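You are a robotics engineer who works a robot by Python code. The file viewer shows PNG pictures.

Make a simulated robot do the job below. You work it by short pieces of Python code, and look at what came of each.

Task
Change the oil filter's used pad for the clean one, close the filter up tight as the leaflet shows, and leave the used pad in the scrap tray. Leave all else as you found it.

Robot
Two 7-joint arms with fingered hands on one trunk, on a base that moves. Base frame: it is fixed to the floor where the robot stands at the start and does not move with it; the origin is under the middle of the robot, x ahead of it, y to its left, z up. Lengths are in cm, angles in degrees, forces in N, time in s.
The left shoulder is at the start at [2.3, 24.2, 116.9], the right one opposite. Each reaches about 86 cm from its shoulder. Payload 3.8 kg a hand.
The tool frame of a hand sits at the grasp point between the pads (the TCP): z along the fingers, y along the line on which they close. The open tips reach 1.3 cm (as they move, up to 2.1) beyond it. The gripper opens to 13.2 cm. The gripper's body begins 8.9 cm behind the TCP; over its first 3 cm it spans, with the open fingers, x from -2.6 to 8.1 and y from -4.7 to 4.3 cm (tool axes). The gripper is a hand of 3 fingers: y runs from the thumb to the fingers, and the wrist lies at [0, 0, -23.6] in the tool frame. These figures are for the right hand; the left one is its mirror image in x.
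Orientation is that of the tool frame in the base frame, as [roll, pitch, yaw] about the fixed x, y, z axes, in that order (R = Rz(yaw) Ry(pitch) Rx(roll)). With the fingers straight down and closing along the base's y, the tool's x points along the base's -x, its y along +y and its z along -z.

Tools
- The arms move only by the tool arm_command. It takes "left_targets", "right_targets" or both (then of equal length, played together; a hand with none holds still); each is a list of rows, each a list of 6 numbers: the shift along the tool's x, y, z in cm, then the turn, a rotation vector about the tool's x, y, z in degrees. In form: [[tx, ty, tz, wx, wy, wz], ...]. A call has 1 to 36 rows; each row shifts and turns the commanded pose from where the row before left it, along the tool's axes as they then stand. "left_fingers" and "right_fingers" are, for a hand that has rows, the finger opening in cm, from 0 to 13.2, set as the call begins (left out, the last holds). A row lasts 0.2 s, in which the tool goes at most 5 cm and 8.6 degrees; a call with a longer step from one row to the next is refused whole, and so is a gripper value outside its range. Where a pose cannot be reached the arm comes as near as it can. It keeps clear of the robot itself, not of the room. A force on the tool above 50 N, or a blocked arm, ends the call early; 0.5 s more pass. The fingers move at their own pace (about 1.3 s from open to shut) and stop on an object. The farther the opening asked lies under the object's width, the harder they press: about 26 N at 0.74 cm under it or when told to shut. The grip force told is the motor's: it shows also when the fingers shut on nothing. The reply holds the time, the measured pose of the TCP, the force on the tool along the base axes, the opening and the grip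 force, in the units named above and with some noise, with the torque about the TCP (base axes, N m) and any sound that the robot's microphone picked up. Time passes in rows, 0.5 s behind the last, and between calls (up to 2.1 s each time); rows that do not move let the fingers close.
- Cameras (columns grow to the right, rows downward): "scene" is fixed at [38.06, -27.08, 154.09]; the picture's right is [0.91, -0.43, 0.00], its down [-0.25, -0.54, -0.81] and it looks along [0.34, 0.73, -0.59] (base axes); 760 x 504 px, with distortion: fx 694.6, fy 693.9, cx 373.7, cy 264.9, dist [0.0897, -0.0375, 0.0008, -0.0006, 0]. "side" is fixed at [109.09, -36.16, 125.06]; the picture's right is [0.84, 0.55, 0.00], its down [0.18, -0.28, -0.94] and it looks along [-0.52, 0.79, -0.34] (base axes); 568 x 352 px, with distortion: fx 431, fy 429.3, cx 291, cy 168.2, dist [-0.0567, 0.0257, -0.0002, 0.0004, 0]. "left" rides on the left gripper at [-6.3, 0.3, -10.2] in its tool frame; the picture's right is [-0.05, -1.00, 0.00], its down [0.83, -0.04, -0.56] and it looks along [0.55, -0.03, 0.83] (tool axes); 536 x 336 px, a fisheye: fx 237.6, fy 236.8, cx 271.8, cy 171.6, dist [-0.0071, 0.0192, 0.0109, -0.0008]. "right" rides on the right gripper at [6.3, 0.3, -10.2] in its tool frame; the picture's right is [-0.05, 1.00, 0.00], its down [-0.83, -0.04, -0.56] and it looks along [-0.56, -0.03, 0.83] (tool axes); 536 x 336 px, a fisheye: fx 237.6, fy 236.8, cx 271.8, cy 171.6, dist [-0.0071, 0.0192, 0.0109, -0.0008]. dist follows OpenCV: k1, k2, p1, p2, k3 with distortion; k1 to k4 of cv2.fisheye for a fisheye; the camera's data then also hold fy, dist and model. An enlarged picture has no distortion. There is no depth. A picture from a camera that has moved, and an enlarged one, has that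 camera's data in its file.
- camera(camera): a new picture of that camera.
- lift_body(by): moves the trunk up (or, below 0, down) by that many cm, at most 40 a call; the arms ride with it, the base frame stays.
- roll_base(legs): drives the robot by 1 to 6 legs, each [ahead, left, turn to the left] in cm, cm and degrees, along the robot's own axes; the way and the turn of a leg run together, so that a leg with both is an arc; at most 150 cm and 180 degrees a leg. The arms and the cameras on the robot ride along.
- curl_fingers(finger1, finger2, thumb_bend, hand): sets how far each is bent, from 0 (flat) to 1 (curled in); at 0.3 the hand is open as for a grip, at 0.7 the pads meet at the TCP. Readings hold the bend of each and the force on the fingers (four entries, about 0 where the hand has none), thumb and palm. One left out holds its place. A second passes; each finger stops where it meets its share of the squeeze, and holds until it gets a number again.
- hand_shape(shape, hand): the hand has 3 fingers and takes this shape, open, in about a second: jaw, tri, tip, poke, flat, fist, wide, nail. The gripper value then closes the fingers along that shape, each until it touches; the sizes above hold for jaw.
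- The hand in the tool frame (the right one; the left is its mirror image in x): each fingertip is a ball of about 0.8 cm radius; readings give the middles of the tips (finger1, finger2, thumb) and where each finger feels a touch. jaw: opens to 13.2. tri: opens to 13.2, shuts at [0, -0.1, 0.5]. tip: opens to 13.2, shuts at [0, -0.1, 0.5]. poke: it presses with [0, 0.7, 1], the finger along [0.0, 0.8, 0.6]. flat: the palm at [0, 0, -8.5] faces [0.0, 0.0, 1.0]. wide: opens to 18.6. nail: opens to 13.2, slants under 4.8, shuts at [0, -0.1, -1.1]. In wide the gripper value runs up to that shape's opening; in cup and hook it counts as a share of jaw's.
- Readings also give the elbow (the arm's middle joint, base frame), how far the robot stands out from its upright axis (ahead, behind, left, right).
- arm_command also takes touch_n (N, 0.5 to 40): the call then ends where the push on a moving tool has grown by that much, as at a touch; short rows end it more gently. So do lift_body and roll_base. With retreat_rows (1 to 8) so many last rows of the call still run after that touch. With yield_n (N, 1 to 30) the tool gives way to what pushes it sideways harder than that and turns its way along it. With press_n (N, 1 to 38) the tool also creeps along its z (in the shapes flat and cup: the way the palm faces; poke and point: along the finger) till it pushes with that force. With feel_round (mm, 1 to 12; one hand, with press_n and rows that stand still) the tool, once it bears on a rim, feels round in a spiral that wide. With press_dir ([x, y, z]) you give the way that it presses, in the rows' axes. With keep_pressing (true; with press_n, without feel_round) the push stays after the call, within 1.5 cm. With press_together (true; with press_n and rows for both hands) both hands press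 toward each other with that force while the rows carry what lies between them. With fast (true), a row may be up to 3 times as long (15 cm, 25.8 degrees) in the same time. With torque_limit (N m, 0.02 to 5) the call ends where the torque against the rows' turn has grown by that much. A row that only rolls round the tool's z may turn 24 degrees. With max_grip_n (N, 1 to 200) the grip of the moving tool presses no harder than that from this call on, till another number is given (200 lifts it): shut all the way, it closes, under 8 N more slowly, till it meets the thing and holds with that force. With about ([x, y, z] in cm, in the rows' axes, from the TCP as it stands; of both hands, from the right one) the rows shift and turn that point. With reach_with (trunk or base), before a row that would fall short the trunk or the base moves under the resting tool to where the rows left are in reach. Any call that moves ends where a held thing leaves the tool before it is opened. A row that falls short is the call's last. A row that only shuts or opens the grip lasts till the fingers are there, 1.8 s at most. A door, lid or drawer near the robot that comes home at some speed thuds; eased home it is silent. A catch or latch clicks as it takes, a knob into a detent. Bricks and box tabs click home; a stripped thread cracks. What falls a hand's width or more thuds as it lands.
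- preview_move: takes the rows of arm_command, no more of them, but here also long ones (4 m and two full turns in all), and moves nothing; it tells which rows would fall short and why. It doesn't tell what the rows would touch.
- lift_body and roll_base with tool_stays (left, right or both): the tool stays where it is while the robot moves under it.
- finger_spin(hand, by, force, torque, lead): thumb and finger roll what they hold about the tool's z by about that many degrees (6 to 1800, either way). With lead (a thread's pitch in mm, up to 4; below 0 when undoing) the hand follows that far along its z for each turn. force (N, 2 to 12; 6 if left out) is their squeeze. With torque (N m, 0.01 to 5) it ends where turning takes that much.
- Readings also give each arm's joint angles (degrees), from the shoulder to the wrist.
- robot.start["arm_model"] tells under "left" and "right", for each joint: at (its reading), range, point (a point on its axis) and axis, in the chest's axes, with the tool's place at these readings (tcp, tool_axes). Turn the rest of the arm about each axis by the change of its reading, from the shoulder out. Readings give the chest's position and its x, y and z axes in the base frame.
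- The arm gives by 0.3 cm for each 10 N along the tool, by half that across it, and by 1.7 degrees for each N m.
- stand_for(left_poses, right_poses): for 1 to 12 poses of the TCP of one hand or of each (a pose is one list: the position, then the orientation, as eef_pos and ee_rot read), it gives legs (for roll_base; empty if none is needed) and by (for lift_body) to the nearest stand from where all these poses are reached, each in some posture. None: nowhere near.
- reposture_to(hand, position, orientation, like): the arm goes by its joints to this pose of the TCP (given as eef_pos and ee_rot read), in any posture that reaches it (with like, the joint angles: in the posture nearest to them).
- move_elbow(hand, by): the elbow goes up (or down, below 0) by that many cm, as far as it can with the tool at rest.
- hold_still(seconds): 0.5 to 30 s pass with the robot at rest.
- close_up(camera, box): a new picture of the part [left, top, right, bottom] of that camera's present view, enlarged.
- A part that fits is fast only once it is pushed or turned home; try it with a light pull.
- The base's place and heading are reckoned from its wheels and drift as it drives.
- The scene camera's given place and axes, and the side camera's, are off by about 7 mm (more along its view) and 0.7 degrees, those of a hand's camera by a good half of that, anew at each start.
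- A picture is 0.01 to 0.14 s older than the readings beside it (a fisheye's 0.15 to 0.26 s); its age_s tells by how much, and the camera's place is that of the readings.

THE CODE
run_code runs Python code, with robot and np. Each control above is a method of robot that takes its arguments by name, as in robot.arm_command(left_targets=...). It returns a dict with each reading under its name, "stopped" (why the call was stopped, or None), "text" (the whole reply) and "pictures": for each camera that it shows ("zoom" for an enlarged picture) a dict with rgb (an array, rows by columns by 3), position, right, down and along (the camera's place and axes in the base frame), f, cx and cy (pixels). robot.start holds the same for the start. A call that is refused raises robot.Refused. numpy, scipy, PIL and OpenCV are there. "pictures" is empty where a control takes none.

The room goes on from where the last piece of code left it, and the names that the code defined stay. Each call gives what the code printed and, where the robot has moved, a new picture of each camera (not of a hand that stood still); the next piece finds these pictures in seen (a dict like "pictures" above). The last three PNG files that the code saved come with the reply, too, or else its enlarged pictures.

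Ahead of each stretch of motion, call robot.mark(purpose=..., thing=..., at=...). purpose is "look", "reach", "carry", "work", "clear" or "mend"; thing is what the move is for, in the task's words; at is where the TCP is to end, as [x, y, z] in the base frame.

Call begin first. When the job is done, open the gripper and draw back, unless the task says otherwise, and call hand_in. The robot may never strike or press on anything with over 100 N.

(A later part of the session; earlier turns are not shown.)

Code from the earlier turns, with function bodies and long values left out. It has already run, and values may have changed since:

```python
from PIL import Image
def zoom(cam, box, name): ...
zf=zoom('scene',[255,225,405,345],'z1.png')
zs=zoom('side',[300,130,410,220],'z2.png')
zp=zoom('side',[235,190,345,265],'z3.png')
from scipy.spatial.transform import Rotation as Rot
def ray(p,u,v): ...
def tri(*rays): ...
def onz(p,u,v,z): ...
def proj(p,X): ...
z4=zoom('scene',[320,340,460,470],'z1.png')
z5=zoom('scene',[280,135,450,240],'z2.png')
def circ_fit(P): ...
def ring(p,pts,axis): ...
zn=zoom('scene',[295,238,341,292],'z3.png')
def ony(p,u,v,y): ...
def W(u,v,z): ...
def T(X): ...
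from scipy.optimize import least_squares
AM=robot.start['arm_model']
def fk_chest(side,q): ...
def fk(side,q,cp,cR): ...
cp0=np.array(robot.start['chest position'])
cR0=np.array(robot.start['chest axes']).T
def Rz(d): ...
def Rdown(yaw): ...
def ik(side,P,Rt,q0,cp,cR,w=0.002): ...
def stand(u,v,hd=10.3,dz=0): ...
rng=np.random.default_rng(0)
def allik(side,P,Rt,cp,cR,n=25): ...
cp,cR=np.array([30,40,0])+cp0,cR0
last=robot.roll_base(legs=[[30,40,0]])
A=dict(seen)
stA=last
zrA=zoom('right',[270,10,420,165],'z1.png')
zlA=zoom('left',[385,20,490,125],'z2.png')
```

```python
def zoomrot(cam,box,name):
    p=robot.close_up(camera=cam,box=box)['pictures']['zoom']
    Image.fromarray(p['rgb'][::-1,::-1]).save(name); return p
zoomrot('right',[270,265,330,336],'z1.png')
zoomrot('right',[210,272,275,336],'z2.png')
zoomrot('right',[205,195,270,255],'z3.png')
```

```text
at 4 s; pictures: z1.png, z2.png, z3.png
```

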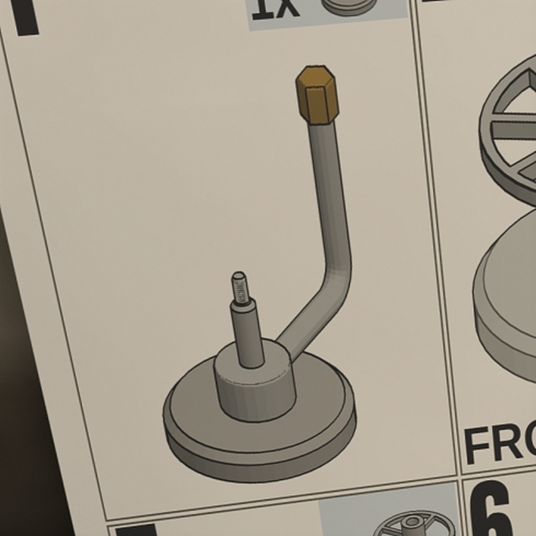

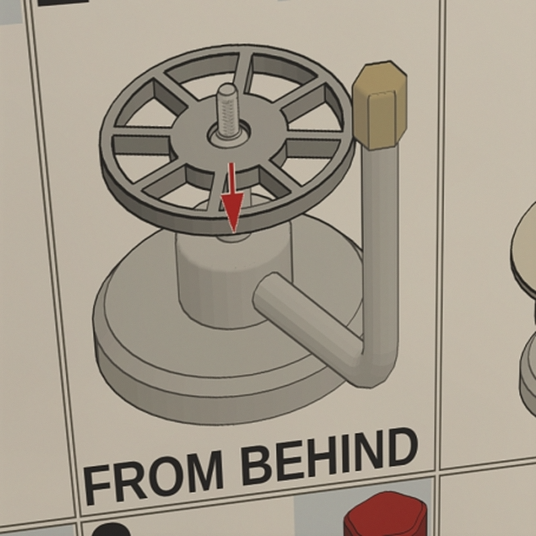

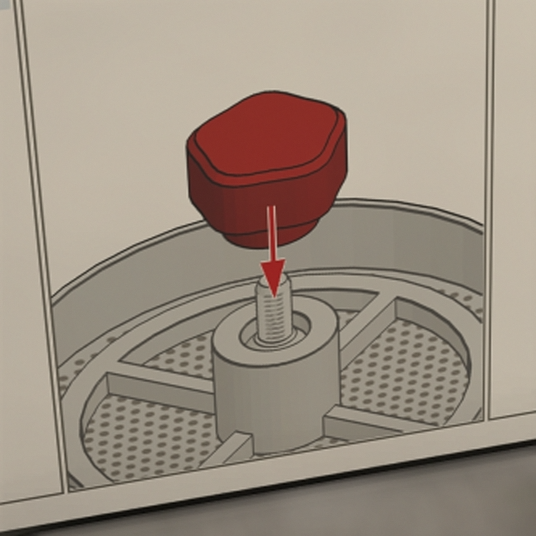

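```python
from PIL import ImageDraw
def pose(st,side):
    return np.array(st[side+'_eef_pos'],float), Rot.from_euler('xyz',st[side+'_ee_rot'],degrees=True).as_matrix()
def tips_w(st,side):
    p,R=pose(st,side); return np.array(st[side+'_fingertips'])@R.T+p
def ball_outline(p,C,r=0.8,n=60):
    o=np.array(p['position']); d=C-o; L=np.linalg.norm(d); d/=L
    a=np.cross(d,[0.3,0.5,0.8]); a/=np.linalg.norm(a); b=np.cross(d,a)
    rr=r*np.sqrt(1-r*r/L/L); c=C-d*r*r/L
    t=np.linspace(0,2*np.pi,n); return c+rr*(np.outer(np.cos(t),a)+np.outer(np.sin(t),b))
def circle3(c,r,n=90):
    t=np.linspace(0,2*np.pi,n); return np.array(c)+r*np.c_[np.cos(t),np.sin(t),0*t]
def overlay(p,curves,name=None,col=(255,255,0),gain=1.0):
    im=Image.fromarray(np.clip(p['rgb']*gain,0,255).astype(np.uint8)); d=ImageDraw.Draw(im)
    for c in curves:
        for x,y in proj(p,c): d.point((x,y),fill=col); d.point((x+1,y),fill=col)
    if name: im.save(name)
    return im
def Z(cam,box): return robot.close_up(camera=cam,box=box)['pictures']['zoom']
def side_by(ims,name):
    w=sum(i.width for i in ims); h=max(i.height for i in ims); o=Image.new('RGB',(w,h)); x=0
    for i in ims: o.paste(i,(x,0)); x+=i.width
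    o.save(name)
ft={}
ft['rT']=Z('right',[110,140,170,200]); ft['rF']=Z('right',[370,115,440,185])
ft['lT']=Z('left',[372,128,432,188]); ft['lF']=Z('left',[100,112,170,182])
side_by([overlay(ft[k],[ball_outline(ft[k],c) for c in tips_w(stA,'right')],gain=1.5) for k in ('rT','rF')],'z1.png')
side_by([overlay(ft[k],[ball_outline(ft[k],c) for c in tips_w(stA,'left')],gain=1.5) for k in ('lT','lF')],'z2.png')
for k in ft: print(k,ft[k]['f'],ft[k]['cx'],ft[k]['cy'])
```

```text
rT 1502.6 1222.6 280.2
rF 1237.4 -544.1 407.7
lT 1493.7 -671.8 371.3
lF 1206.4 1087.8 424.7
at 4 s; pictures: z1.png, z2.png
```

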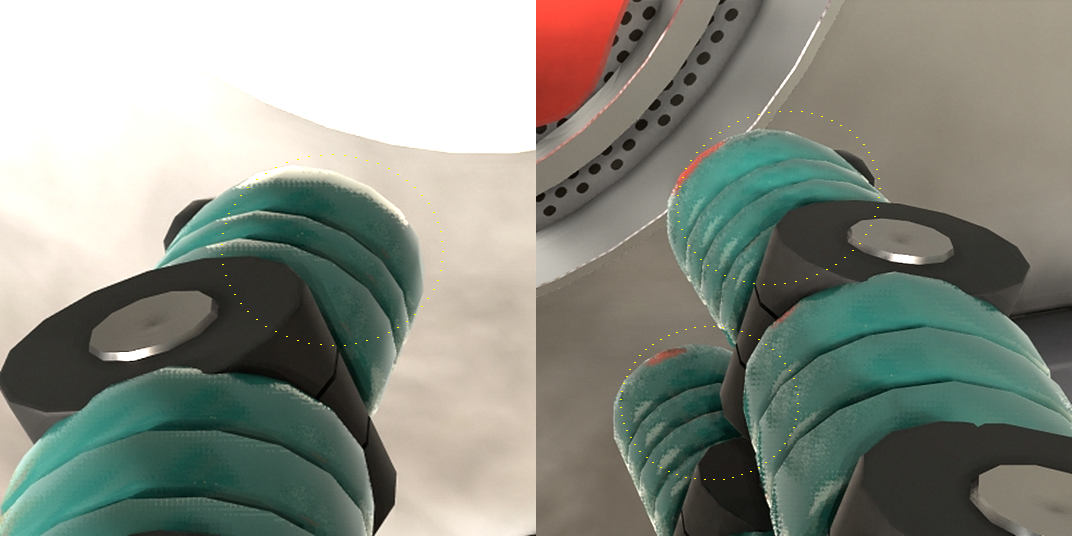

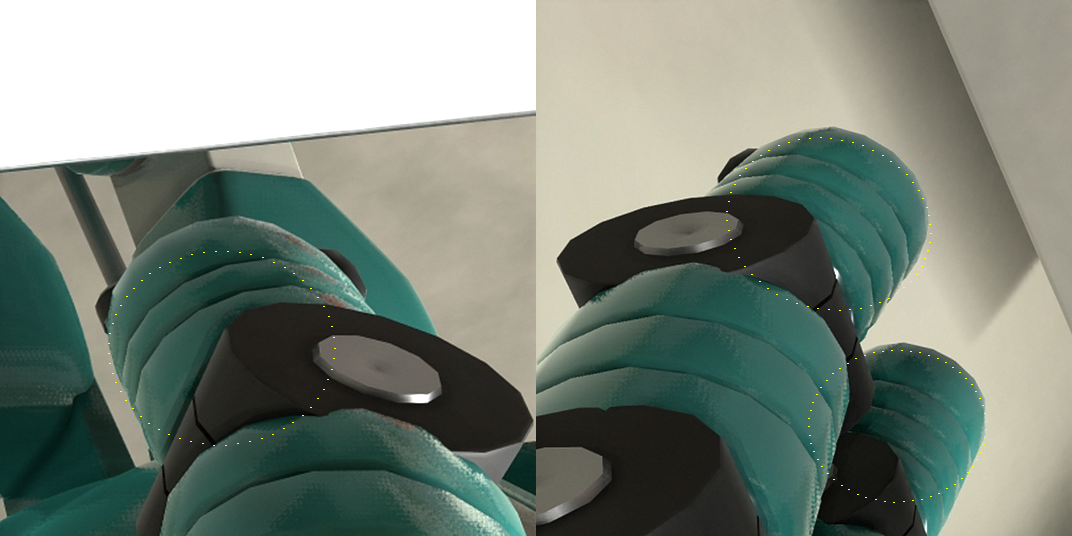

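```python
from scipy.ndimage import map_coordinates, gaussian_filter
CAL={k:np.zeros(6) for k in ('left','right','scene','side')}
def cal(p,cam,d=None):
    d=CAL[cam] if d is None else d
    R=np.stack([p['right'],p['down'],p['along']],1)
    R2=R@Rot.from_rotvec(np.radians(d[3:])).as_matrix()
    q=dict(p); q['position']=np.array(p['position'])+R@d[:3]; q['right'],q['down'],q['along']=R2.T
    return q
def rays_(p,uv):
    uv=np.asarray(uv,float)
    if p.get('dist') is not None: return np.array([ray(p,*x)[1] for x in uv])
    d=np.outer((uv[:,0]-p['cx'])/p['f'],p['right'])+np.outer((uv[:,1]-p['cy'])/p['f'],p['down'])+p['along']
    return d/np.linalg.norm(d,axis=1)[:,None]
def res_circle(p,uv,c,r):
    # angular miss (deg) of rays against a level circle
    d=rays_(p,uv); o=p['position']; s=(c[2]-o[2])/d[:,2]; X=o+d*s[:,None]
    e=X[:,:2]-c[:2]; n=np.linalg.norm(e,axis=1); e/=n[:,None]
    Q=np.c_[c[:2]+e*r,np.full(len(e),c[2])]; t=np.c_[-e[:,1],e[:,0],0*n]
    m=np.cross(Q-o,t); m/=np.linalg.norm(m,axis=1)[:,None]
    return np.degrees((d*m).sum(1))
def res_ball(p,uv,C,r):
    d=rays_(p,uv); v=C-p['position']; L=np.linalg.norm(v)
    return np.degrees(np.arccos(d@v/L)-np.arcsin(r/L))
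def res_pt(p,uv,X):
    d=rays_(p,[uv])[0]; v=X-p['position']; v/=np.linalg.norm(v); e=d-v
    return np.degrees(e)
def snap(p,curve,w=6,sign=0,chan=None,minG=2):
    g=p['rgb'].astype(float); g=g.mean(2) if chan is None else chan(g)
    g=gaussian_filter(g,0.8); P=proj(p,curve); t=np.gradient(P,axis=0); t/=np.linalg.norm(t,axis=1)[:,None]
    n=np.c_[t[:,1],-t[:,0]]
    if np.mean(((P-P.mean(0))*n).sum(1))<0: n=-n
    s=np.arange(-w,w+.01,.25); out=[]
    for a,b in zip(P,n):
        xy=a+np.outer(s,b)
        if xy.min()<1 or xy[:,0].max()>g.shape[1]-2 or xy[:,1].max()>g.shape[0]-2: continue
        pr=np.gradient(map_coordinates(g,[xy[:,1],xy[:,0]],order=3,prefilter=False),.25)
        pr=np.abs(pr) if sign==0 else pr*sign
        i=pr.argmax()
        if pr[i]>minG and 0<i<len(s)-1: out.append(xy[i])
    return np.array(out)
def arc(c,r,a0,a1,n=30):
    t=np.radians(np.linspace(a0,a1,n)); return np.array(c)+r*np.c_[np.cos(t),np.sin(t),0*t]
def dots(p,pts,name=None,gain=1.0,curves=()):
    im=overlay(p,curves,gain=gain); d=ImageDraw.Draw(im)
    for x,y in pts: d.ellipse([x-1,y-1,x+1,y+1],fill=(255,0,255))
    if name: im.save(name)
    return im
print('nut',tri(ray(zrA,260,368),ray(zlA,275,336)))
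print('ring R',circ_fit([onz(zrA,u,v,89.2) for u,v in [(70,350),(235,160),(375,280),(190,474),(120,222),(340,195),(110,440)]]))
print('ring L',circ_fit([onz(zlA,u,v,89.2) for u,v in [(95,370),(265,199),(328,270),(150,434),(160,250)]]))
zrP=Z('right',[95,30,225,160]); zrP2=Z('right',[130,80,175,120]); zrN=Z('right',[330,70,390,130]); zlN=Z('left',[432,60,474,102])
zsA=Z('side',[290,20,400,140])
side_by([Image.fromarray(zrN['rgb']),Image.fromarray(zlN['rgb'])],'z1.png')
side_by([Image.fromarray(zrP['rgb']),Image.fromarray(zrP2['rgb'])],'z2.png')
zsF=Z('side',[300,85,360,135]); zsL=Z('side',[360,25,405,65]); zcL=Z('scene',[185,25,250,85])
side_by([overlay(zsF,[ball_outline(zsF,c) for c in tips_w(stA,'right')]),overlay(zsL,[ball_outline(zsL,c) for c in tips_w(stA,'left')]),overlay(zcL,[ball_outline(zcL,c) for c in tips_w(stA,'left')])],'z3.png')
```

```text
nut (array([66.8 , 53.87, 93.88]), [0.12182418095339091, 0.12182418095337613])
ring R (array([66.77, 53.76]), np.float64(6.384952198562834), np.float64(0.06946426063630362))
ring L (array([66.7 , 53.85]), np.float64(6.369645231266156), np.float64(0.07820857580301688))
at 4 s; pictures: z1.png, z2.png, z3.png
```

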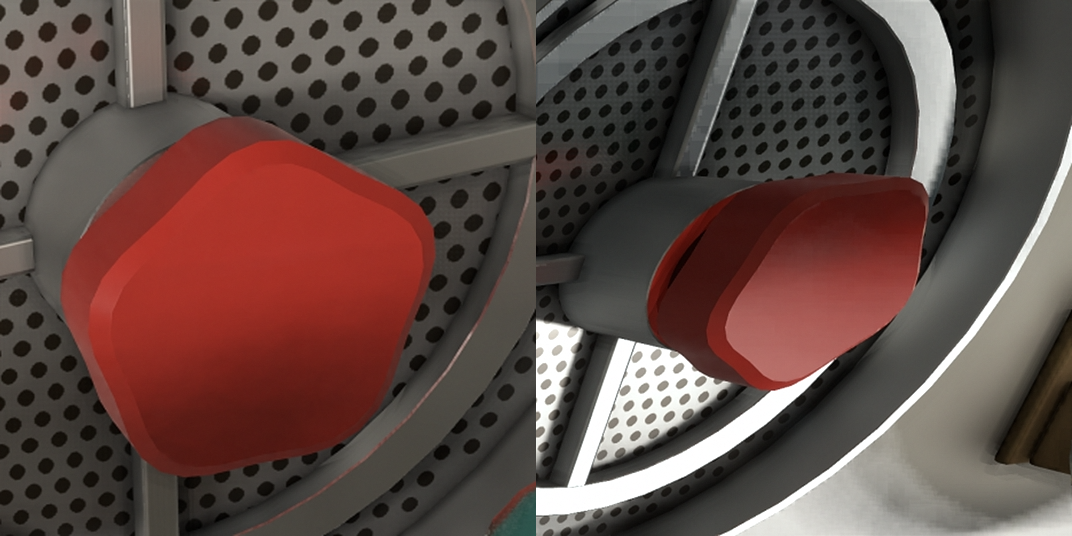

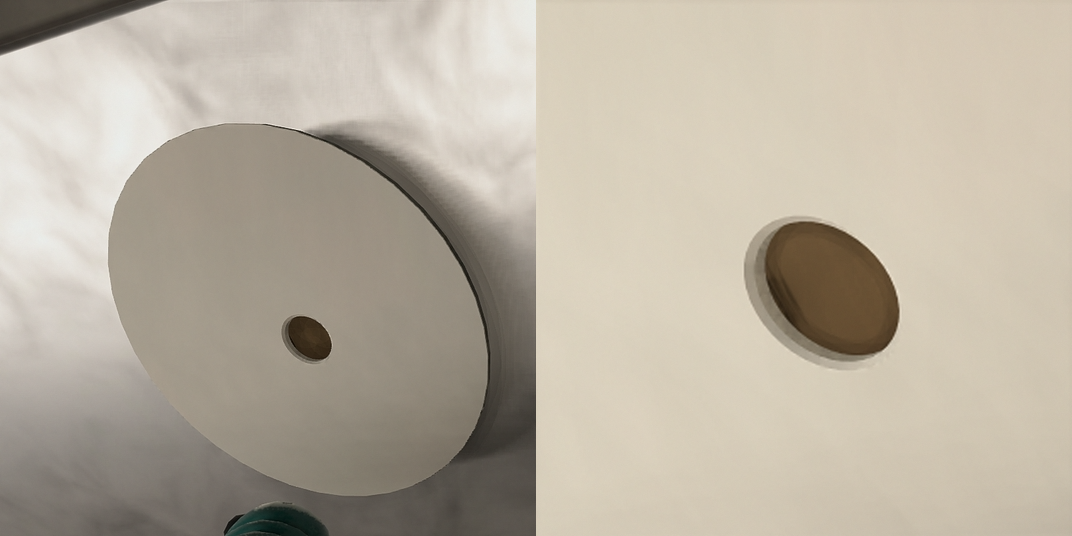

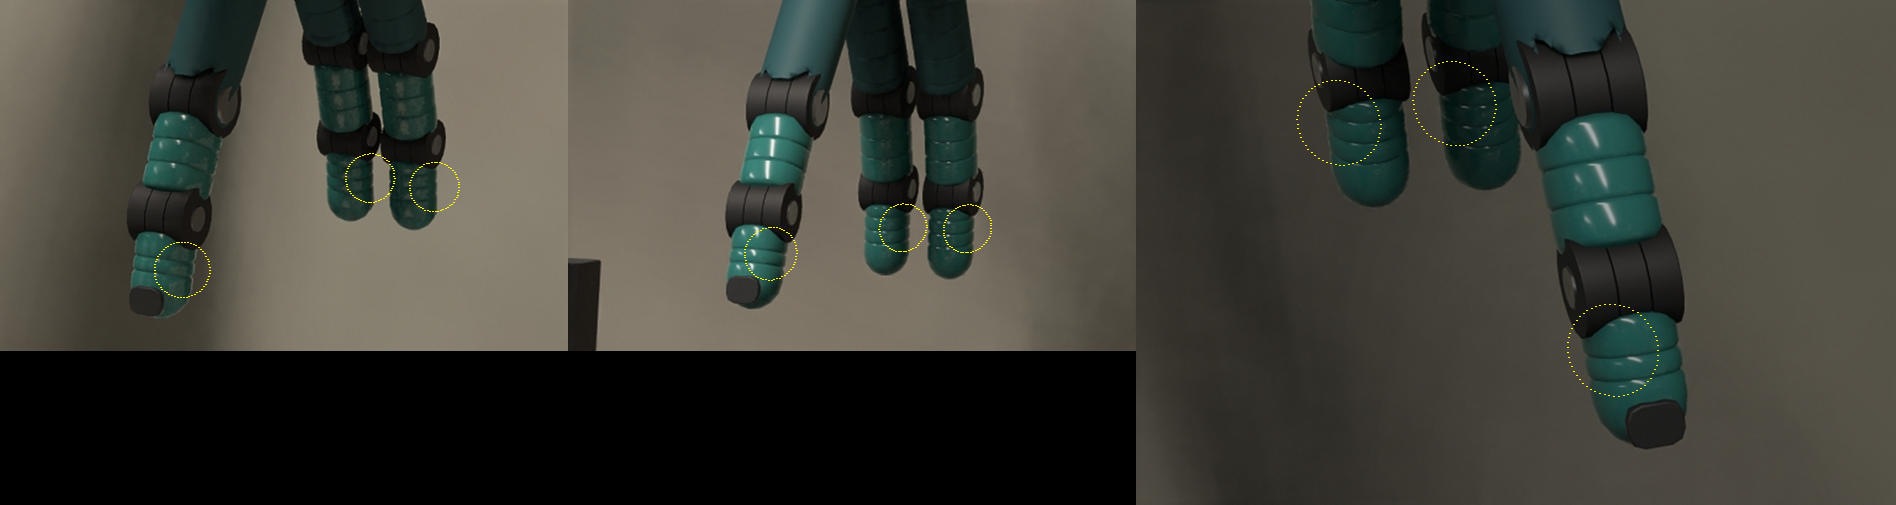

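```python
PAR=dict(fx=66.8,fy=53.8,z_rim=90.5,r_rim=7.9,z_ring=89.3,r_ring=6.3,px=67.2,py=30.0,z_pad=86.6,r_pad=7.85,r_hole=1.0,rT=0.87,rF=0.76,z_nut=93.9,z_tab=82.3,r_base=6.85,qx=78.7,qy=56.3,z_pipe=99.1)
OBS=[]
def add(cam,p,kind,uv,what,sig=0.05): OBS.append((cam,p,kind,np.array(uv,float),what,sig))
def geo(what,P):
    return dict(rim=([P['fx'],P['fy'],P['z_rim']],P['r_rim']),ring=([P['fx'],P['fy'],P['z_ring']],P['r_ring']),
      pad=([P['px'],P['py'],P['z_pad']],P['r_pad']),hole=([P['px'],P['py'],P['z_pad']],P['r_hole']),
      base=([P['fx'],P['fy'],P['z_tab']],P['r_base']),nut=([P['fx'],P['fy'],P['z_nut']],0),pipe=([P['qx'],P['qy'],P['z_pipe']],0))[what]
def residuals(P,C):
    out=[]
    for cam,p,kind,uv,what,sig in OBS:
        q=cal(p,cam,C[cam])
        if kind=='circ':
            c,r=what(P) if callable(what) else geo(what,P); e=res_circle(q,uv,np.array(c),r)*min(1,np.sqrt(6/len(uv)))
        elif kind=='ball': e=res_ball(q,uv,what[0],P[what[1]])
        elif kind=='pt': e=res_pt(q,uv,np.array(geo(what,P)[0]) if isinstance(what,str) else (what(P) if callable(what) else what))
        out.append(e/sig)
    return out
def solve(verbose=True):
    ks=list(PAR); cams=list(CAL)
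    x0=np.r_[[PAR[k] for k in ks],np.concatenate([CAL[c] for c in cams])]
    def un(x): return dict(zip(ks,x[:len(ks)])),{c:x[len(ks)+6*i:len(ks)+6*i+6] for i,c in enumerate(cams)}
    def f(x):
        P,C=un(x); pr=[C[c]/(np.array([.3,.3,.4,.35,.35,.35]) if c in('left','right') else np.array([1.5,1.5,1.5,1,1,1])) for c in cams]
        return np.concatenate(residuals(P,C)+pr+[(x[:len(ks)]-x0[:len(ks)])/5])
    s=least_squares(f,x0,loss='soft_l1',f_scale=2)
    P,C=un(s.x); PAR.update(P); CAL.update(C)
    sd=np.sqrt(np.diag(np.linalg.inv(s.jac.T@s.jac)))
    if verbose:
        print({k:(round(P[k],2),round(sd[i],2)) for i,k in enumerate(ks)}.__repr__().replace('np.float64',''))
        print(C)
        print([(o[0],o[4] if isinstance(o[4],str) else o[2],round(float(np.abs(e).max()),1)) for o,e in zip(OBS,residuals(P,C))])
tr=tips_w(stA,'right'); tl=tips_w(stA,'left')
add('right',ft['rT'],'ball',[(250,178),(290,166),(340,172),(390,203),(420,245)],(tr[2],'rT'),0.15)
add('right',ft['rF'],'ball',[(134,225),(136,190),(160,158),(210,130),(260,135)],(tr[0],'rF'),0.15)
add('right',ft['rF'],'ball',[(79,410),(90,375),(115,353),(150,344)],(tr[1],'rF'),0.15)
add('left',ft['lT'],'ball',[(108,320),(125,265),(175,228),(235,216),(290,232)],(tl[2],'rT'),0.15)
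add('left',ft['lF'],'ball',[(245,140),(295,127),(345,143),(380,178),(393,215)],(tl[0],'rF'),0.15)
add('left',ft['lF'],'ball',[(360,343),(400,350),(432,372),(448,410)],(tl[1],'rF'),0.15)
add('side',zsF,'pt',(350,198),tr[1],0.03); add('side',zsF,'pt',(413,206),tr[0],0.03); add('side',zsF,'pt',(161,288),tr[2],0.04)
add('side',zsL,'pt',(318,253),tl[0],0.03); add('side',zsL,'pt',(382,256),tl[1],0.03); add('side',zsL,'pt',(187,281),tl[2],0.04)
add('scene',zcL,'pt',(234,167),tl[0],0.04); add('scene',zcL,'pt',(347,151),tl[1],0.04); add('scene',zcL,'pt',(502,398),tl[2],0.05)
add('scene',zf,'circ',[(114,210),(330,80),(545,210),(330,337)],'rim',0.03)
add('side',zs,'circ',[(106,152),(300,116),(363,155),(235,197)],'rim',0.04)
add('scene',zf,'circ',[(161,235),(501,230),(330,331)],'ring',0.04)
add('scene',zf,'circ',[(160,405),(220,470),(340,497),(460,462),(518,395)],'base',0.04)
add('side',zs,'circ',[(119,275),(160,308),(230,320),(300,310),(337,282)],'base',0.05)
add('scene',z4,'circ',[(144,215),(375,50),(611,215),(380,398),(200,110),(550,110)],'pad',0.03)
add('side',zp,'circ',[(91,150),(276,68),(462,152),(276,237)],'pad',0.03)
add('scene',z4,'circ',[(346,213),(377,192),(409,213),(377,235)],'hole',0.03)
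add('right',zrA,'circ',[(70,350),(235,160),(375,280),(190,474),(120,222),(340,195),(110,440)],'ring',0.1)
add('left',zlA,'circ',[(95,370),(265,199),(328,270),(150,434),(160,250)],'ring',0.1)
add('right',zrA,'circ',[(437,260),(200,514),(415,370)],'rim',0.1)
add('left',zlA,'circ',[(384,240),(310,158),(165,461),(310,375)],'rim',0.1)
add('right',zrP,'circ',[(108,250),(240,123),(350,496),(487,370),(170,405)],'pad',0.1)
add('right',zrP2,'circ',[(208,268),(262,215),(364,312),(308,370)],'hole',0.05)
add('scene',zn,'pt',(378,144),'nut',0.03); add('side',zs,'pt',(236,95),'nut',0.05)
add('right',zrN,'pt',(262,318),'nut',0.15); add('left',zlN,'pt',(290,282),'nut',0.1)
add('scene',z5,'pt',(461,301),'pipe',0.03); add('side',zs,'pt',(448,34),'pipe',0.05)
solve()
def showgeo(p,cam,names,gain=1):
    return overlay(cal(p,cam),[circle3(*geo(n,PAR)) for n in names],gain=gain)
side_by([showgeo(zrA,'right',['rim','ring']),showgeo(zlA,'left',['rim','ring','pad','base']),showgeo(zrP,'right',['pad','hole'])],'z1.png')
side_by([showgeo(zf,'scene',['rim','ring','base']),showgeo(zs,'side',['rim','ring','base'])],'z2.png')
```

```text
{'fx': ((66.5), (0.07)), 'fy': ((53.86), (0.06)), 'z_rim': ((90.51), (0.1)), 'r_rim': ((7.99), (0.04)), 'z_ring': ((89.41), (0.11)), 'r_ring': ((6.3), (0.03)), 'px': ((66.98), (0.08)), 'py': ((29.48), (0.1)), 'z_pad': ((86.55), (0.11)), 'r_pad': ((7.97), (0.04)), 'r_hole': ((1.08), (0.02)), 'rT': ((0.88), (0.03)), 'rF': ((0.75), (0.03)), 'z_nut': ((94.19), (0.09)), 'z_tab': ((82.19), (0.15)), 'r_base': ((7.04), (0.06)), 'qx': ((78.57), (0.1)), 'qy': ((55.89), (0.15)), 'z_pipe': ((99.76), (0.11))}
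{'left': array([-0.08,  0.15,  0.01, -0.09,  0.08,  0.27]), 'right': array([ 0.2 , -0.06,  0.1 ,  0.48, -0.06,  0.19]), 'scene': array([ 0.23, -0.2 , -1.85,  0.12, -0.15, -0.16]), 'side': array([-0.3 , -1.  ,  0.48, -0.33,  0.79, -1.36])}
[('right', 'ball', 0.5), ('right', 'ball', 0.9), ('right', 'ball', 0.8), ('left', 'ball', 0.5), ('left', 'ball', 0.5), ('left', 'ball', 0.3), ('side', 'pt', 35.7), ('side', 'pt', 37.3), ('side', 'pt', 1.0), ('side', 'pt', 28.6), ('side', 'pt', 29.1), ('side', 'pt', 1.0), ('scene', 'pt', 25.5), ('scene', 'pt', 24.5), ('scene', 'pt', 0.7), ('scene', 'rim', 0.9), ('side', 'rim', 3.5), ('scene', 'ring', 0.4), ('scene', 'base', 0.8), ('side', 'base', 2.0), ('scene', 'pad', 1.0), ('side', 'pad', 1.7), ('scene', 'hole', 1.5), ('right', 'ring', 1.5), ('left', 'ring', 1.4), ('right', 'rim', 2.4), ('left', 'rim', 4.7), ('right', 'pad', 1.0), ('right', 'hole', 0.9), ('scene', 'nut', 1.1), ('side', 'nut', 1.3), ('right', 'nut', 0.7), ('left', 'nut', 0.7), ('scene', 'pipe', 0.0), ('side', 'pipe', 0.0)]
at 4 s; pictures: z1.png, z2.png
```

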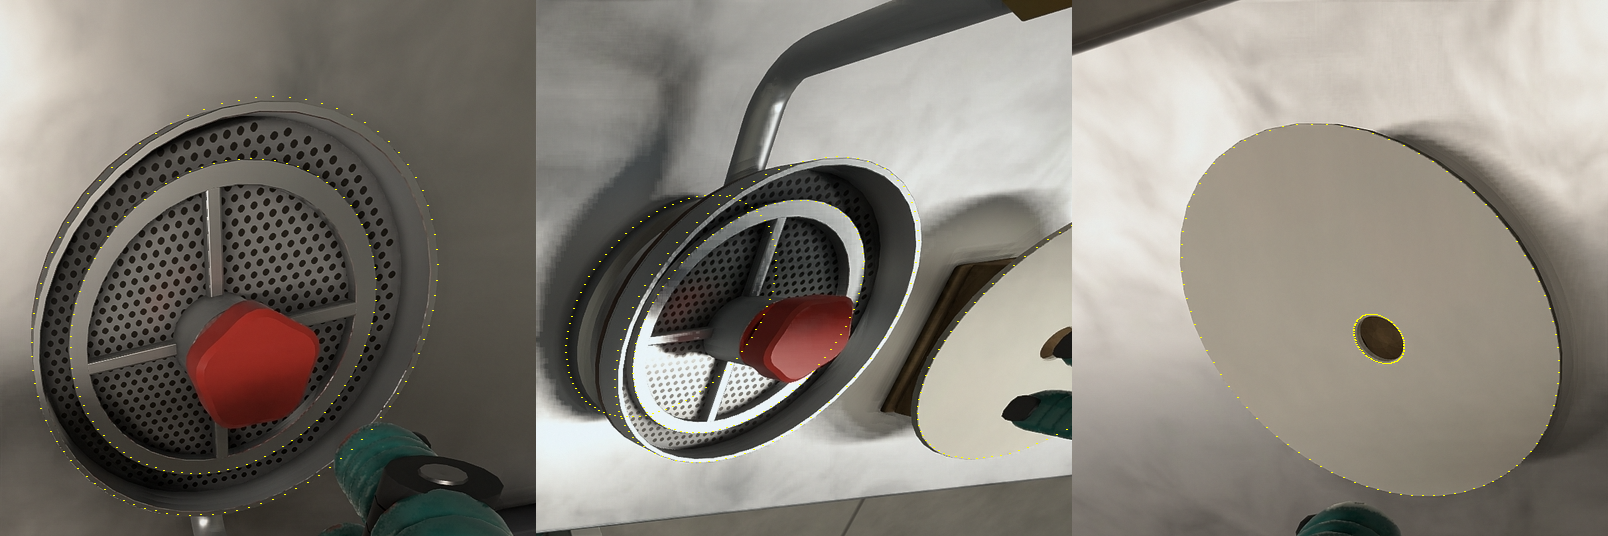

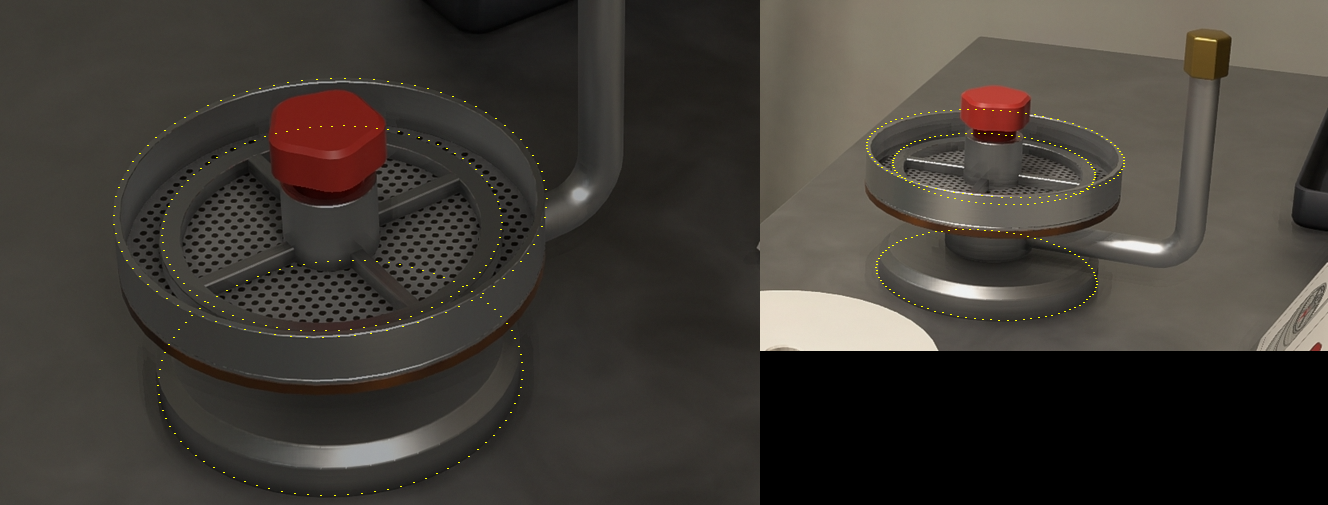

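```python
def swap(i,j):
    a,b=OBS[i],OBS[j]; OBS[i]=a[:4]+(b[4],)+a[5:]; OBS[j]=b[:4]+(a[4],)+b[5:]
swap(6,7); swap(9,10); swap(12,13)
PAR.update(sx=66.5,sy=53.9,gx=66.5,gy=53.9)
def geo(what,P):
    return dict(rim=([P['sx'],P['sy'],P['z_rim']],P['r_rim']),ring=([P['gx'],P['gy'],P['z_ring']],P['r_ring']),
      pad=([P['px'],P['py'],P['z_pad']],P['r_pad']),hole=([P['px'],P['py'],P['z_pad']],P['r_hole']),
      base=([P['fx'],P['fy'],P['z_tab']],P['r_base']),nut=([P['fx'],P['fy'],P['z_nut']],0),pipe=([P['qx'],P['qy'],P['z_pipe']],0))[what]
solve()
def nutcurve(c,r0,a,ph,n=120):
    t=np.linspace(0,2*np.pi,n); r=r0+a*np.cos(5*(t-np.radians(ph))); return np.array(c)+np.c_[r*np.cos(t),r*np.sin(t),0*t]
q=cal(zrN,'right')
pts=[(278,140),(320,153),(370,180),(420,203),(435,245),(420,300),(400,370),(375,415),(340,447),(260,463),(190,475),(150,462),(125,420),(100,365),(90,310),(110,268),(170,215),(230,160)]
X=np.array([onz(q,u,v,PAR['z_nut']-0.15) for u,v in pts])
def fnut(x):
    d=X[:,:2]-x[:2]; return np.linalg.norm(d,axis=1)-(x[2]+x[3]*np.cos(5*(np.arctan2(d[:,1],d[:,0])-np.radians(x[4]))))
s=min([least_squares(fnut,[66.5,53.9,2,0.15,ph],bounds=([0,0,0,0,-100],[200,200,5,1,200])) for ph in (0,20,40,60)],key=lambda s:s.cost); print(s.x,np.abs(s.fun).max())
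NUT=s.x
cv=[nutcurve([NUT[0],NUT[1],z],*NUT[2:]) for z in (PAR['z_nut']-0.15,92.6)]
side_by([overlay(q,cv),overlay(cal(zlN,'left'),cv),overlay(cal(zn,'scene'),cv)],'z1.png')
side_by([showgeo(zrA,'right',['rim','ring']),showgeo(zlA,'left',['rim','ring','pad','base']),showgeo(zrP,'right',['pad','hole'])],'z2.png')
```

```text
{'fx': ((66.47), (0.07)), 'fy': ((53.82), (0.08)), 'z_rim': ((90.47), (0.1)), 'r_rim': ((7.98), (0.03)), 'z_ring': ((89.44), (0.1)), 'r_ring': ((6.3), (0.03)), 'px': ((66.9), (0.08)), 'py': ((29.56), (0.1)), 'z_pad': ((86.57), (0.1)), 'r_pad': ((7.95), (0.04)), 'r_hole': ((1.08), (0.02)), 'rT': ((0.88), (0.03)), 'rF': ((0.75), (0.03)), 'z_nut': ((94.22), (0.09)), 'z_tab': ((82.28), (0.14)), 'r_base': ((7.01), (0.06)), 'qx': ((78.49), (0.09)), 'qy': ((55.88), (0.14)), 'z_pipe': ((99.76), (0.11)), 'sx': ((66.46), (0.07)), 'sy': ((53.98), (0.1)), 'gx': ((66.43), (0.07)), 'gy': ((53.89), (0.07))}
{'left': array([-0.07,  0.12,  0.02, -0.19,  0.06,  0.27]), 'right': array([ 0.15, -0.02,  0.11,  0.69,  0.09,  0.24]), 'scene': array([ 0.02, -0.2 , -1.63,  0.12, -0.08, -0.1 ]), 'side': array([-0.37, -0.86,  0.88, -0.22,  0.85, -1.32])}
[('right', 'ball', 0.5), ('right', 'ball', 0.9), ('right', 'ball', 0.8), ('left', 'ball', 0.6), ('left', 'ball', 0.5), ('left', 'ball', 0.3), ('side', 'pt', 0.8), ('side', 'pt', 1.4), ('side', 'pt', 0.8), ('side', 'pt', 0.2), ('side', 'pt', 0.1), ('side', 'pt', 1.3), ('scene', 'pt', 0.8), ('scene', 'pt', 0.3), ('scene', 'pt', 0.6), ('scene', 'rim', 1.0), ('side', 'rim', 3.9), ('scene', 'ring', 0.5), ('scene', 'base', 0.8), ('side', 'base', 2.0), ('scene', 'pad', 1.0), ('side', 'pad', 1.5), ('scene', 'hole', 1.5), ('right', 'ring', 1.4), ('left', 'ring', 1.2), ('right', 'rim', 1.9), ('left', 'rim', 3.5), ('right', 'pad', 0.8), ('right',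 'hole', 1.0), ('scene', 'nut', 0.7), ('side', 'nut', 1.2), ('right', 'nut', 0.7), ('left', 'nut', 0.4), ('scene', 'pipe', 0.1), ('side', 'pipe', 0.1)]
[66.58 53.93  2.07  0.13 46.51] 0.045814263179818404
at 4 s; pictures: z1.png, z2.png
```

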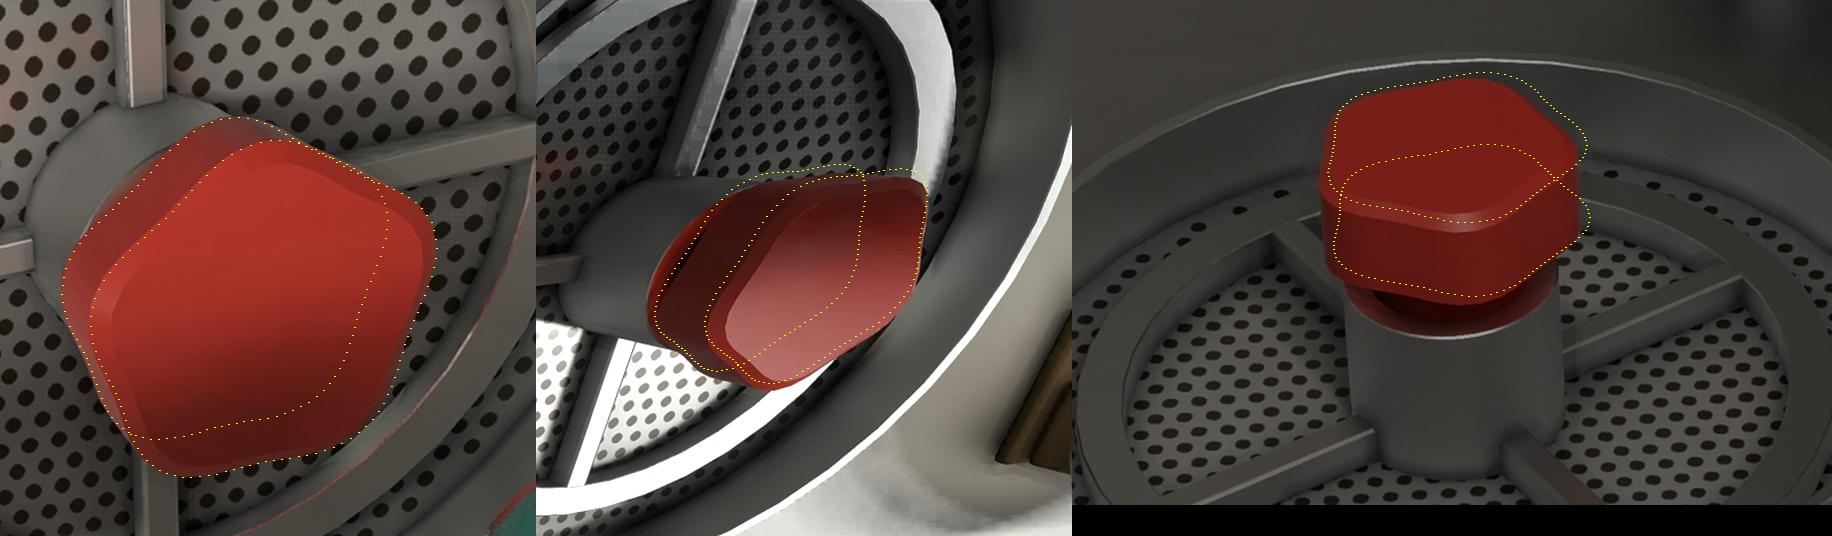

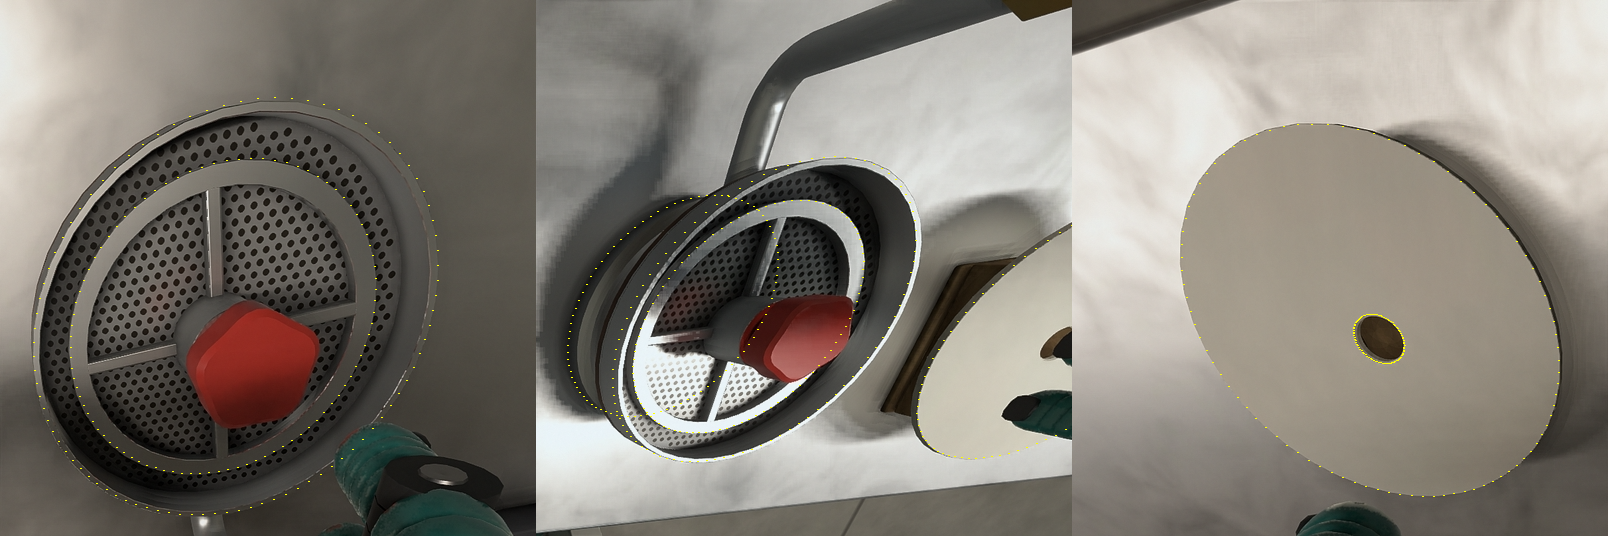

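```python
from scipy.spatial.transform import Slerp
def Ry_(ang):  # fingers down, tool y (thumb->fingers) pointing to base azimuth ang
    return Rz(ang-90)@np.diag([-1.,1,-1])
def yawof(R): return np.degrees(np.arctan2(R[1,1],R[0,1]))
def dense(pts,blend=4.0,n=400):
    pts=[np.array(p,float) for p in pts]; out=[pts[0]]
    for i in range(1,len(pts)-1):
        a,b,c=pts[i-1],pts[i],pts[i+1]; bl=blend[i-1] if hasattr(blend,'__len__') else blend
        la,lc=np.linalg.norm(a-b),np.linalg.norm(c-b)
        s=b+(a-b)/la*min(bl,la*(1 if i==1 else .5)); e=b+(c-b)/lc*min(bl,lc*(1 if i==len(pts)-2 else .5))
        for t in np.linspace(0,1,30): out.append((1-t)**2*s+2*t*(1-t)*b+t*t*e)
    out.append(pts[-1]); out=np.array(out)
    L=np.r_[0,np.cumsum(np.linalg.norm(np.diff(out,axis=0),axis=1))]+np.arange(len(out))*1e-9
    s=np.linspace(0,L[-1],n); return np.stack([np.interp(s,L,out[:,k]) for k in range(3)],1)
def plan(p0,R0,pts,R1=None,turn=None,v=4.0,w=8.0,blend=4.0,rot=(0,1),v0=0.45,v1=0.3,N=None):
    """poses per row; turn = degrees about world z (ccw), the rest of the way to R1 is slerped"""
    P=dense([p0]+list(pts),blend); n=len(P); u=np.linspace(0,1,n)
    a=np.clip((u-rot[0])/(rot[1]-rot[0]),0,1); a=0.6*a+0.4*(3*a*a-2*a**3)
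    R1=R0 if R1 is None else R1
    if turn is None: turn=(yawof(R1)-yawof(R0)+180)%360-180
    rest=Rot.from_matrix(Rz(-turn)@R1@R0.T).as_rotvec()
    Rof=lambda k: Rz(turn*k)@Rot.from_rotvec(rest*k).as_matrix()@R0
    tot=np.hypot(turn,np.degrees(np.linalg.norm(rest)))
    c=np.maximum(np.linalg.norm(np.diff(P,axis=0),axis=1)/v,np.diff(a)*tot/w)+1e-9
    s=np.r_[0,np.cumsum(c)]; sm=(s[1:]+s[:-1])/2
    sp=np.minimum(1,np.minimum(np.sqrt(v0**2+0.7*sm),np.sqrt(v1**2+0.4*(s[-1]-sm))))
    t=np.r_[0,np.cumsum(c/sp)]; N=int(np.ceil(t[-1])) if N is None else N
    ui=np.interp(np.linspace(0,t[-1],N+1)[1:],t,u)
    return [(np.array([np.interp(x,u,P[:,k]) for k in range(3)]),Rof(np.interp(x,u,a))) for x in ui]
def rows_of(p0,R0,poses):
    rows=[]; p,R=p0,R0
    for q,Q in poses:
        rows.append([float(x) for x in np.r_[R.T@(q-p),np.degrees(Rot.from_matrix(R.T@Q).as_rotvec())]]); p,R=q,Q
    return rows
def brief(r,side):
    print('t',r['time'],'stopped',r['stopped'])
    for k in ('eef_pos','ee_rot','force','torque','finger_gap','gripper_force','finger forces','fingertips','joint angles','elbow'): print(' ',side,k,r.get(side+'_'+k))
    known=set(robot.start.keys())
    for k in r:
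        if k not in known: print('  *',k,r[k])
    print('  yaw',round(yawof(pose(r,side)[1]),1),'chest',r['chest position'])
def chest(st): return np.array(st['chest position']),np.array(st['chest axes']).T
p0,R0=pose(last,'right')
q,e=ik('right',np.array([66.5,53.87,94.4]),Ry_(-25.5),np.array(last['right_joint angles'])+[0,0,0,0,0,0,116],*chest(last)); print(q,e)
ps=plan(p0,R0,[[66.5,53.87,100.5],[66.5,53.87,95.2]],Ry_(-25.5),rot=(0,0.8),blend=3)
rows=rows_of(p0,R0,ps); print(len(rows)); print(np.array(rows))
print(robot.preview_move(right_targets=rows+[[0,0,0,0,0,-24]]*12)['text'])
```

```text
[ 95.54  11.37 -66.34  85.89  82.26 -96.68 118.57] 0.00032658225914485636
17
[[-0.    0.66  0.32  0.01  0.02  4.97]
 [ 0.07  0.81  0.4   0.02  0.02  7.5 ]
 [ 0.16  0.73  0.36  0.02  0.03  7.96]
 [ 0.24  0.64  0.33  0.02  0.02  7.96]
 [ 0.3   0.56  0.31  0.01  0.02  7.96]
 [ 0.36  0.49  0.3   0.01  0.02  7.96]
 [ 0.42  0.43  0.29  0.01  0.02  7.96]
 [ 0.47  0.36  0.29  0.01  0.02  7.96]
 [ 0.52  0.3   0.29  0.01  0.02  7.96]
 [ 0.55  0.22  0.32  0.    0.02  7.96]
 [ 0.55  0.14  0.4   0.    0.02  7.96]
 [ 0.53  0.06  0.5  -0.    0.02  7.96]
 [ 0.47 -0.02  0.63 -0.    0.02  7.96]
 [ 0.36 -0.06  0.78 -0.    0.01  7.75]
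 [ 0.19 -0.06  0.82 -0.    0.01  6.35]
 [ 0.07 -0.03  1.64 -0.    0.    2.21]
 [ 0.    0.    1.59  0.    0.    0.  ]]
every row is in reach
right fingertips at the last pose, as now bent (base frame): [[66.5, 46.3, 94.7], [64.2, 46.6, 94.7], [67.3, 61.2, 94.8]]
at 4 s; pictures: scene, side
```

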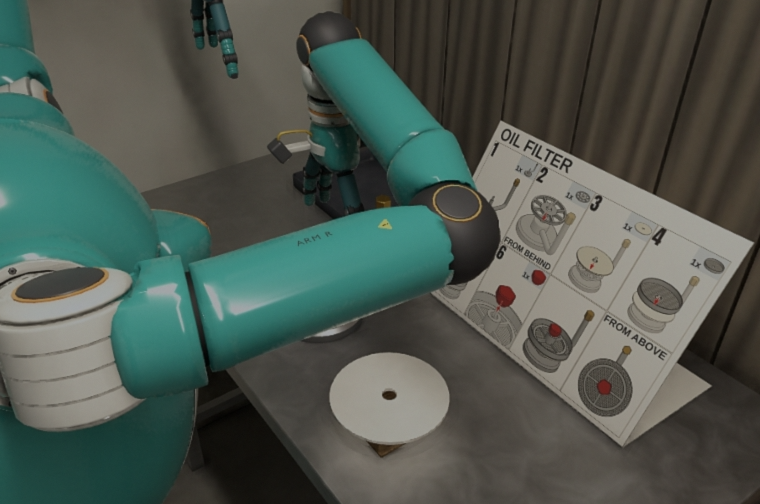

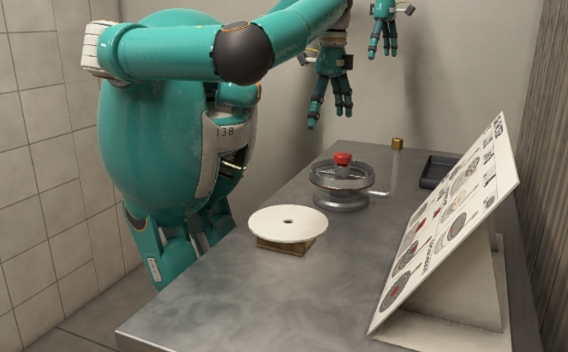

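```python
ps=plan(p0,R0,[[66.5,53.87,100.5],[66.5,53.87,94.5]],Ry_(-25.5),rot=(0,0.8),blend=3)
robot.mark(purpose='reach',thing="oil filter's red nut",at=[66.5,53.87,94.5])
last=robot.arm_command(right_targets=rows_of(p0,R0,ps),right_fingers=6.0)
brief(last,'right')
stB=last
zrB=Z('right',[190,100,350,260]); zsB=Z('side',[310,125,380,185])
cv=[nutcurve([66.5,53.87,z],*NUT[2:]) for z in (PAR['z_nut']-0.15,92.6)]
tb=tips_w(last,'right'); print(tb)
side_by([overlay(cal(zrB,'right'),cv+[ball_outline(cal(zrB,'right'),c,r) for c,r in zip(tb,(.75,.75,.88))]),overlay(cal(zsB,'side'),cv+[ball_outline(zsB,c,r) for c,r in zip(tb,(.75,.75,.88))])],'z1.png')
```

```text
t 7.7 stopped None
  right eef_pos [66.17, 53.75, 94.64]
  right ee_rot [179.9, 0.0, 64.5]
  right force [-0.2, 0.3, -0.6]
  right torque [0.03, 0.01, -0.06]
  right finger_gap 5.95
  right gripper_force 0.0
  right finger forces [0.0, 0.0, 0.0, 0.1, 0.0, 0.1]
  right fingertips [[1.23, 3.78, 0.57], [-1.22, 3.83, 0.51], [0.05, -3.76, 0.39]]
  right joint angles [102.2, 13.6, -74.1, 86.0, 90.0, -89.0, 119.3]
  right elbow [65.2, 24.08, 118.49]
  * right joints allow a turn about the tool's z of [50.0, -290.0]
  yaw -25.5 chest [28.93, 40.08, 117.24]
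[[70.11 53.23 94.08]
 [69.1  51.   94.14]
 [62.8  55.41 94.24]]
at 8 s; pictures: scene, right, side, z1.png
```

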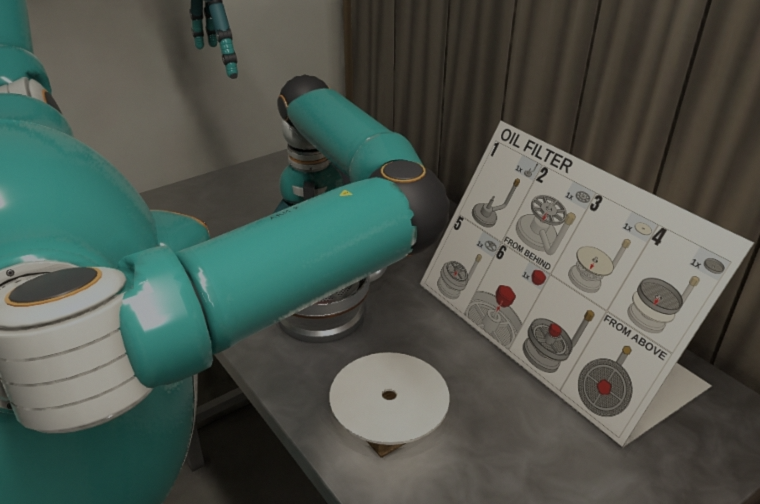

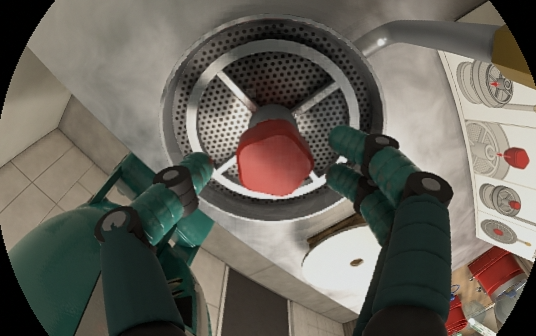

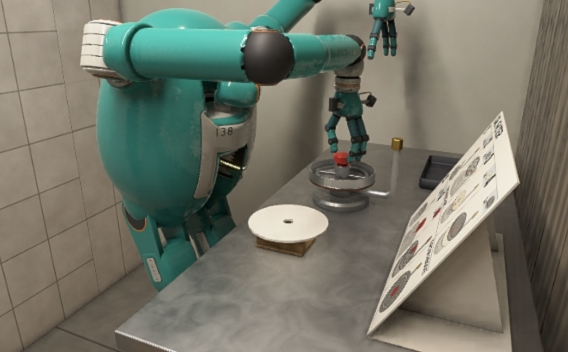

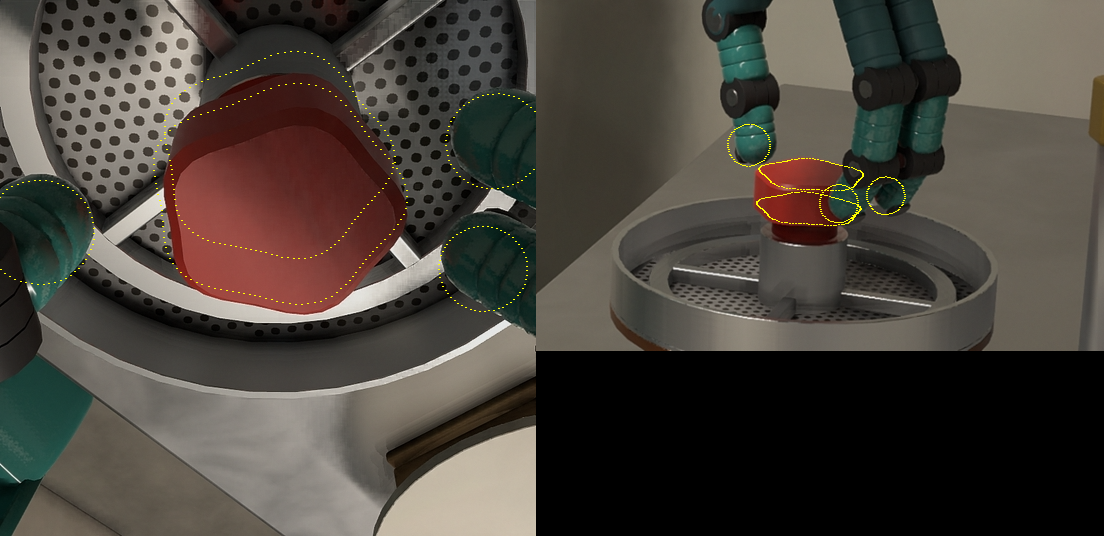

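```python
print(stA['robot x, y, heading'],last['robot x, y, heading'],last['chest axes'],last['left_eef_pos'],last['left_ee_rot'])
zrB=Z('right',[215,100,335,220]); zrB2=Z('right',[150,0,400,240])
q=cal(zrB,'right')
red=lambda g: g[...,0]-0.5*(g[...,1]+g[...,2])
def fitnut(q,pts,z,x0):
    X=np.array([onz(q,u,v,z) for u,v in pts])
    def f(x):
        d=X[:,:2]-x[:2]; return np.linalg.norm(d,axis=1)-(x[2]+x[3]*np.cos(5*(np.arctan2(d[:,1],d[:,0])-np.radians(x[4]))))
    s=least_squares(f,x0,loss='soft_l1',f_scale=0.03); return s.x,np.abs(s.fun).max()
side_by([Image.fromarray(zrB['rgb']),showgeo(zrB2,'right',['rim','ring'])],'z1.png')
zs2=Z('side',[300,130,410,220]); zs3=Z('side',[360,25,405,65]); zc3=Z('scene',[185,25,250,85])
tl2=tips_w(last,'left')
side_by([showgeo(zs2,'side',['rim','base']),overlay(cal(zs3,'side'),[ball_outline(zs3,c,.78) for c in tl2]),overlay(cal(zc3,'scene'),[ball_outline(zc3,c,.78) for c in tl2])],'z2.png')
```

```text
[29.77, 39.84, 0.8] [29.74, 39.79, 0.8] [[0.9824, 0.0146, -0.186], [-0.0148, 0.9999, 0.0], [0.1859, 0.0027, 0.9826]] [61.94, 83.31, 115.75] [180.0, -0.1, -179.1]
at 8 s; pictures: z1.png, z2.png
```

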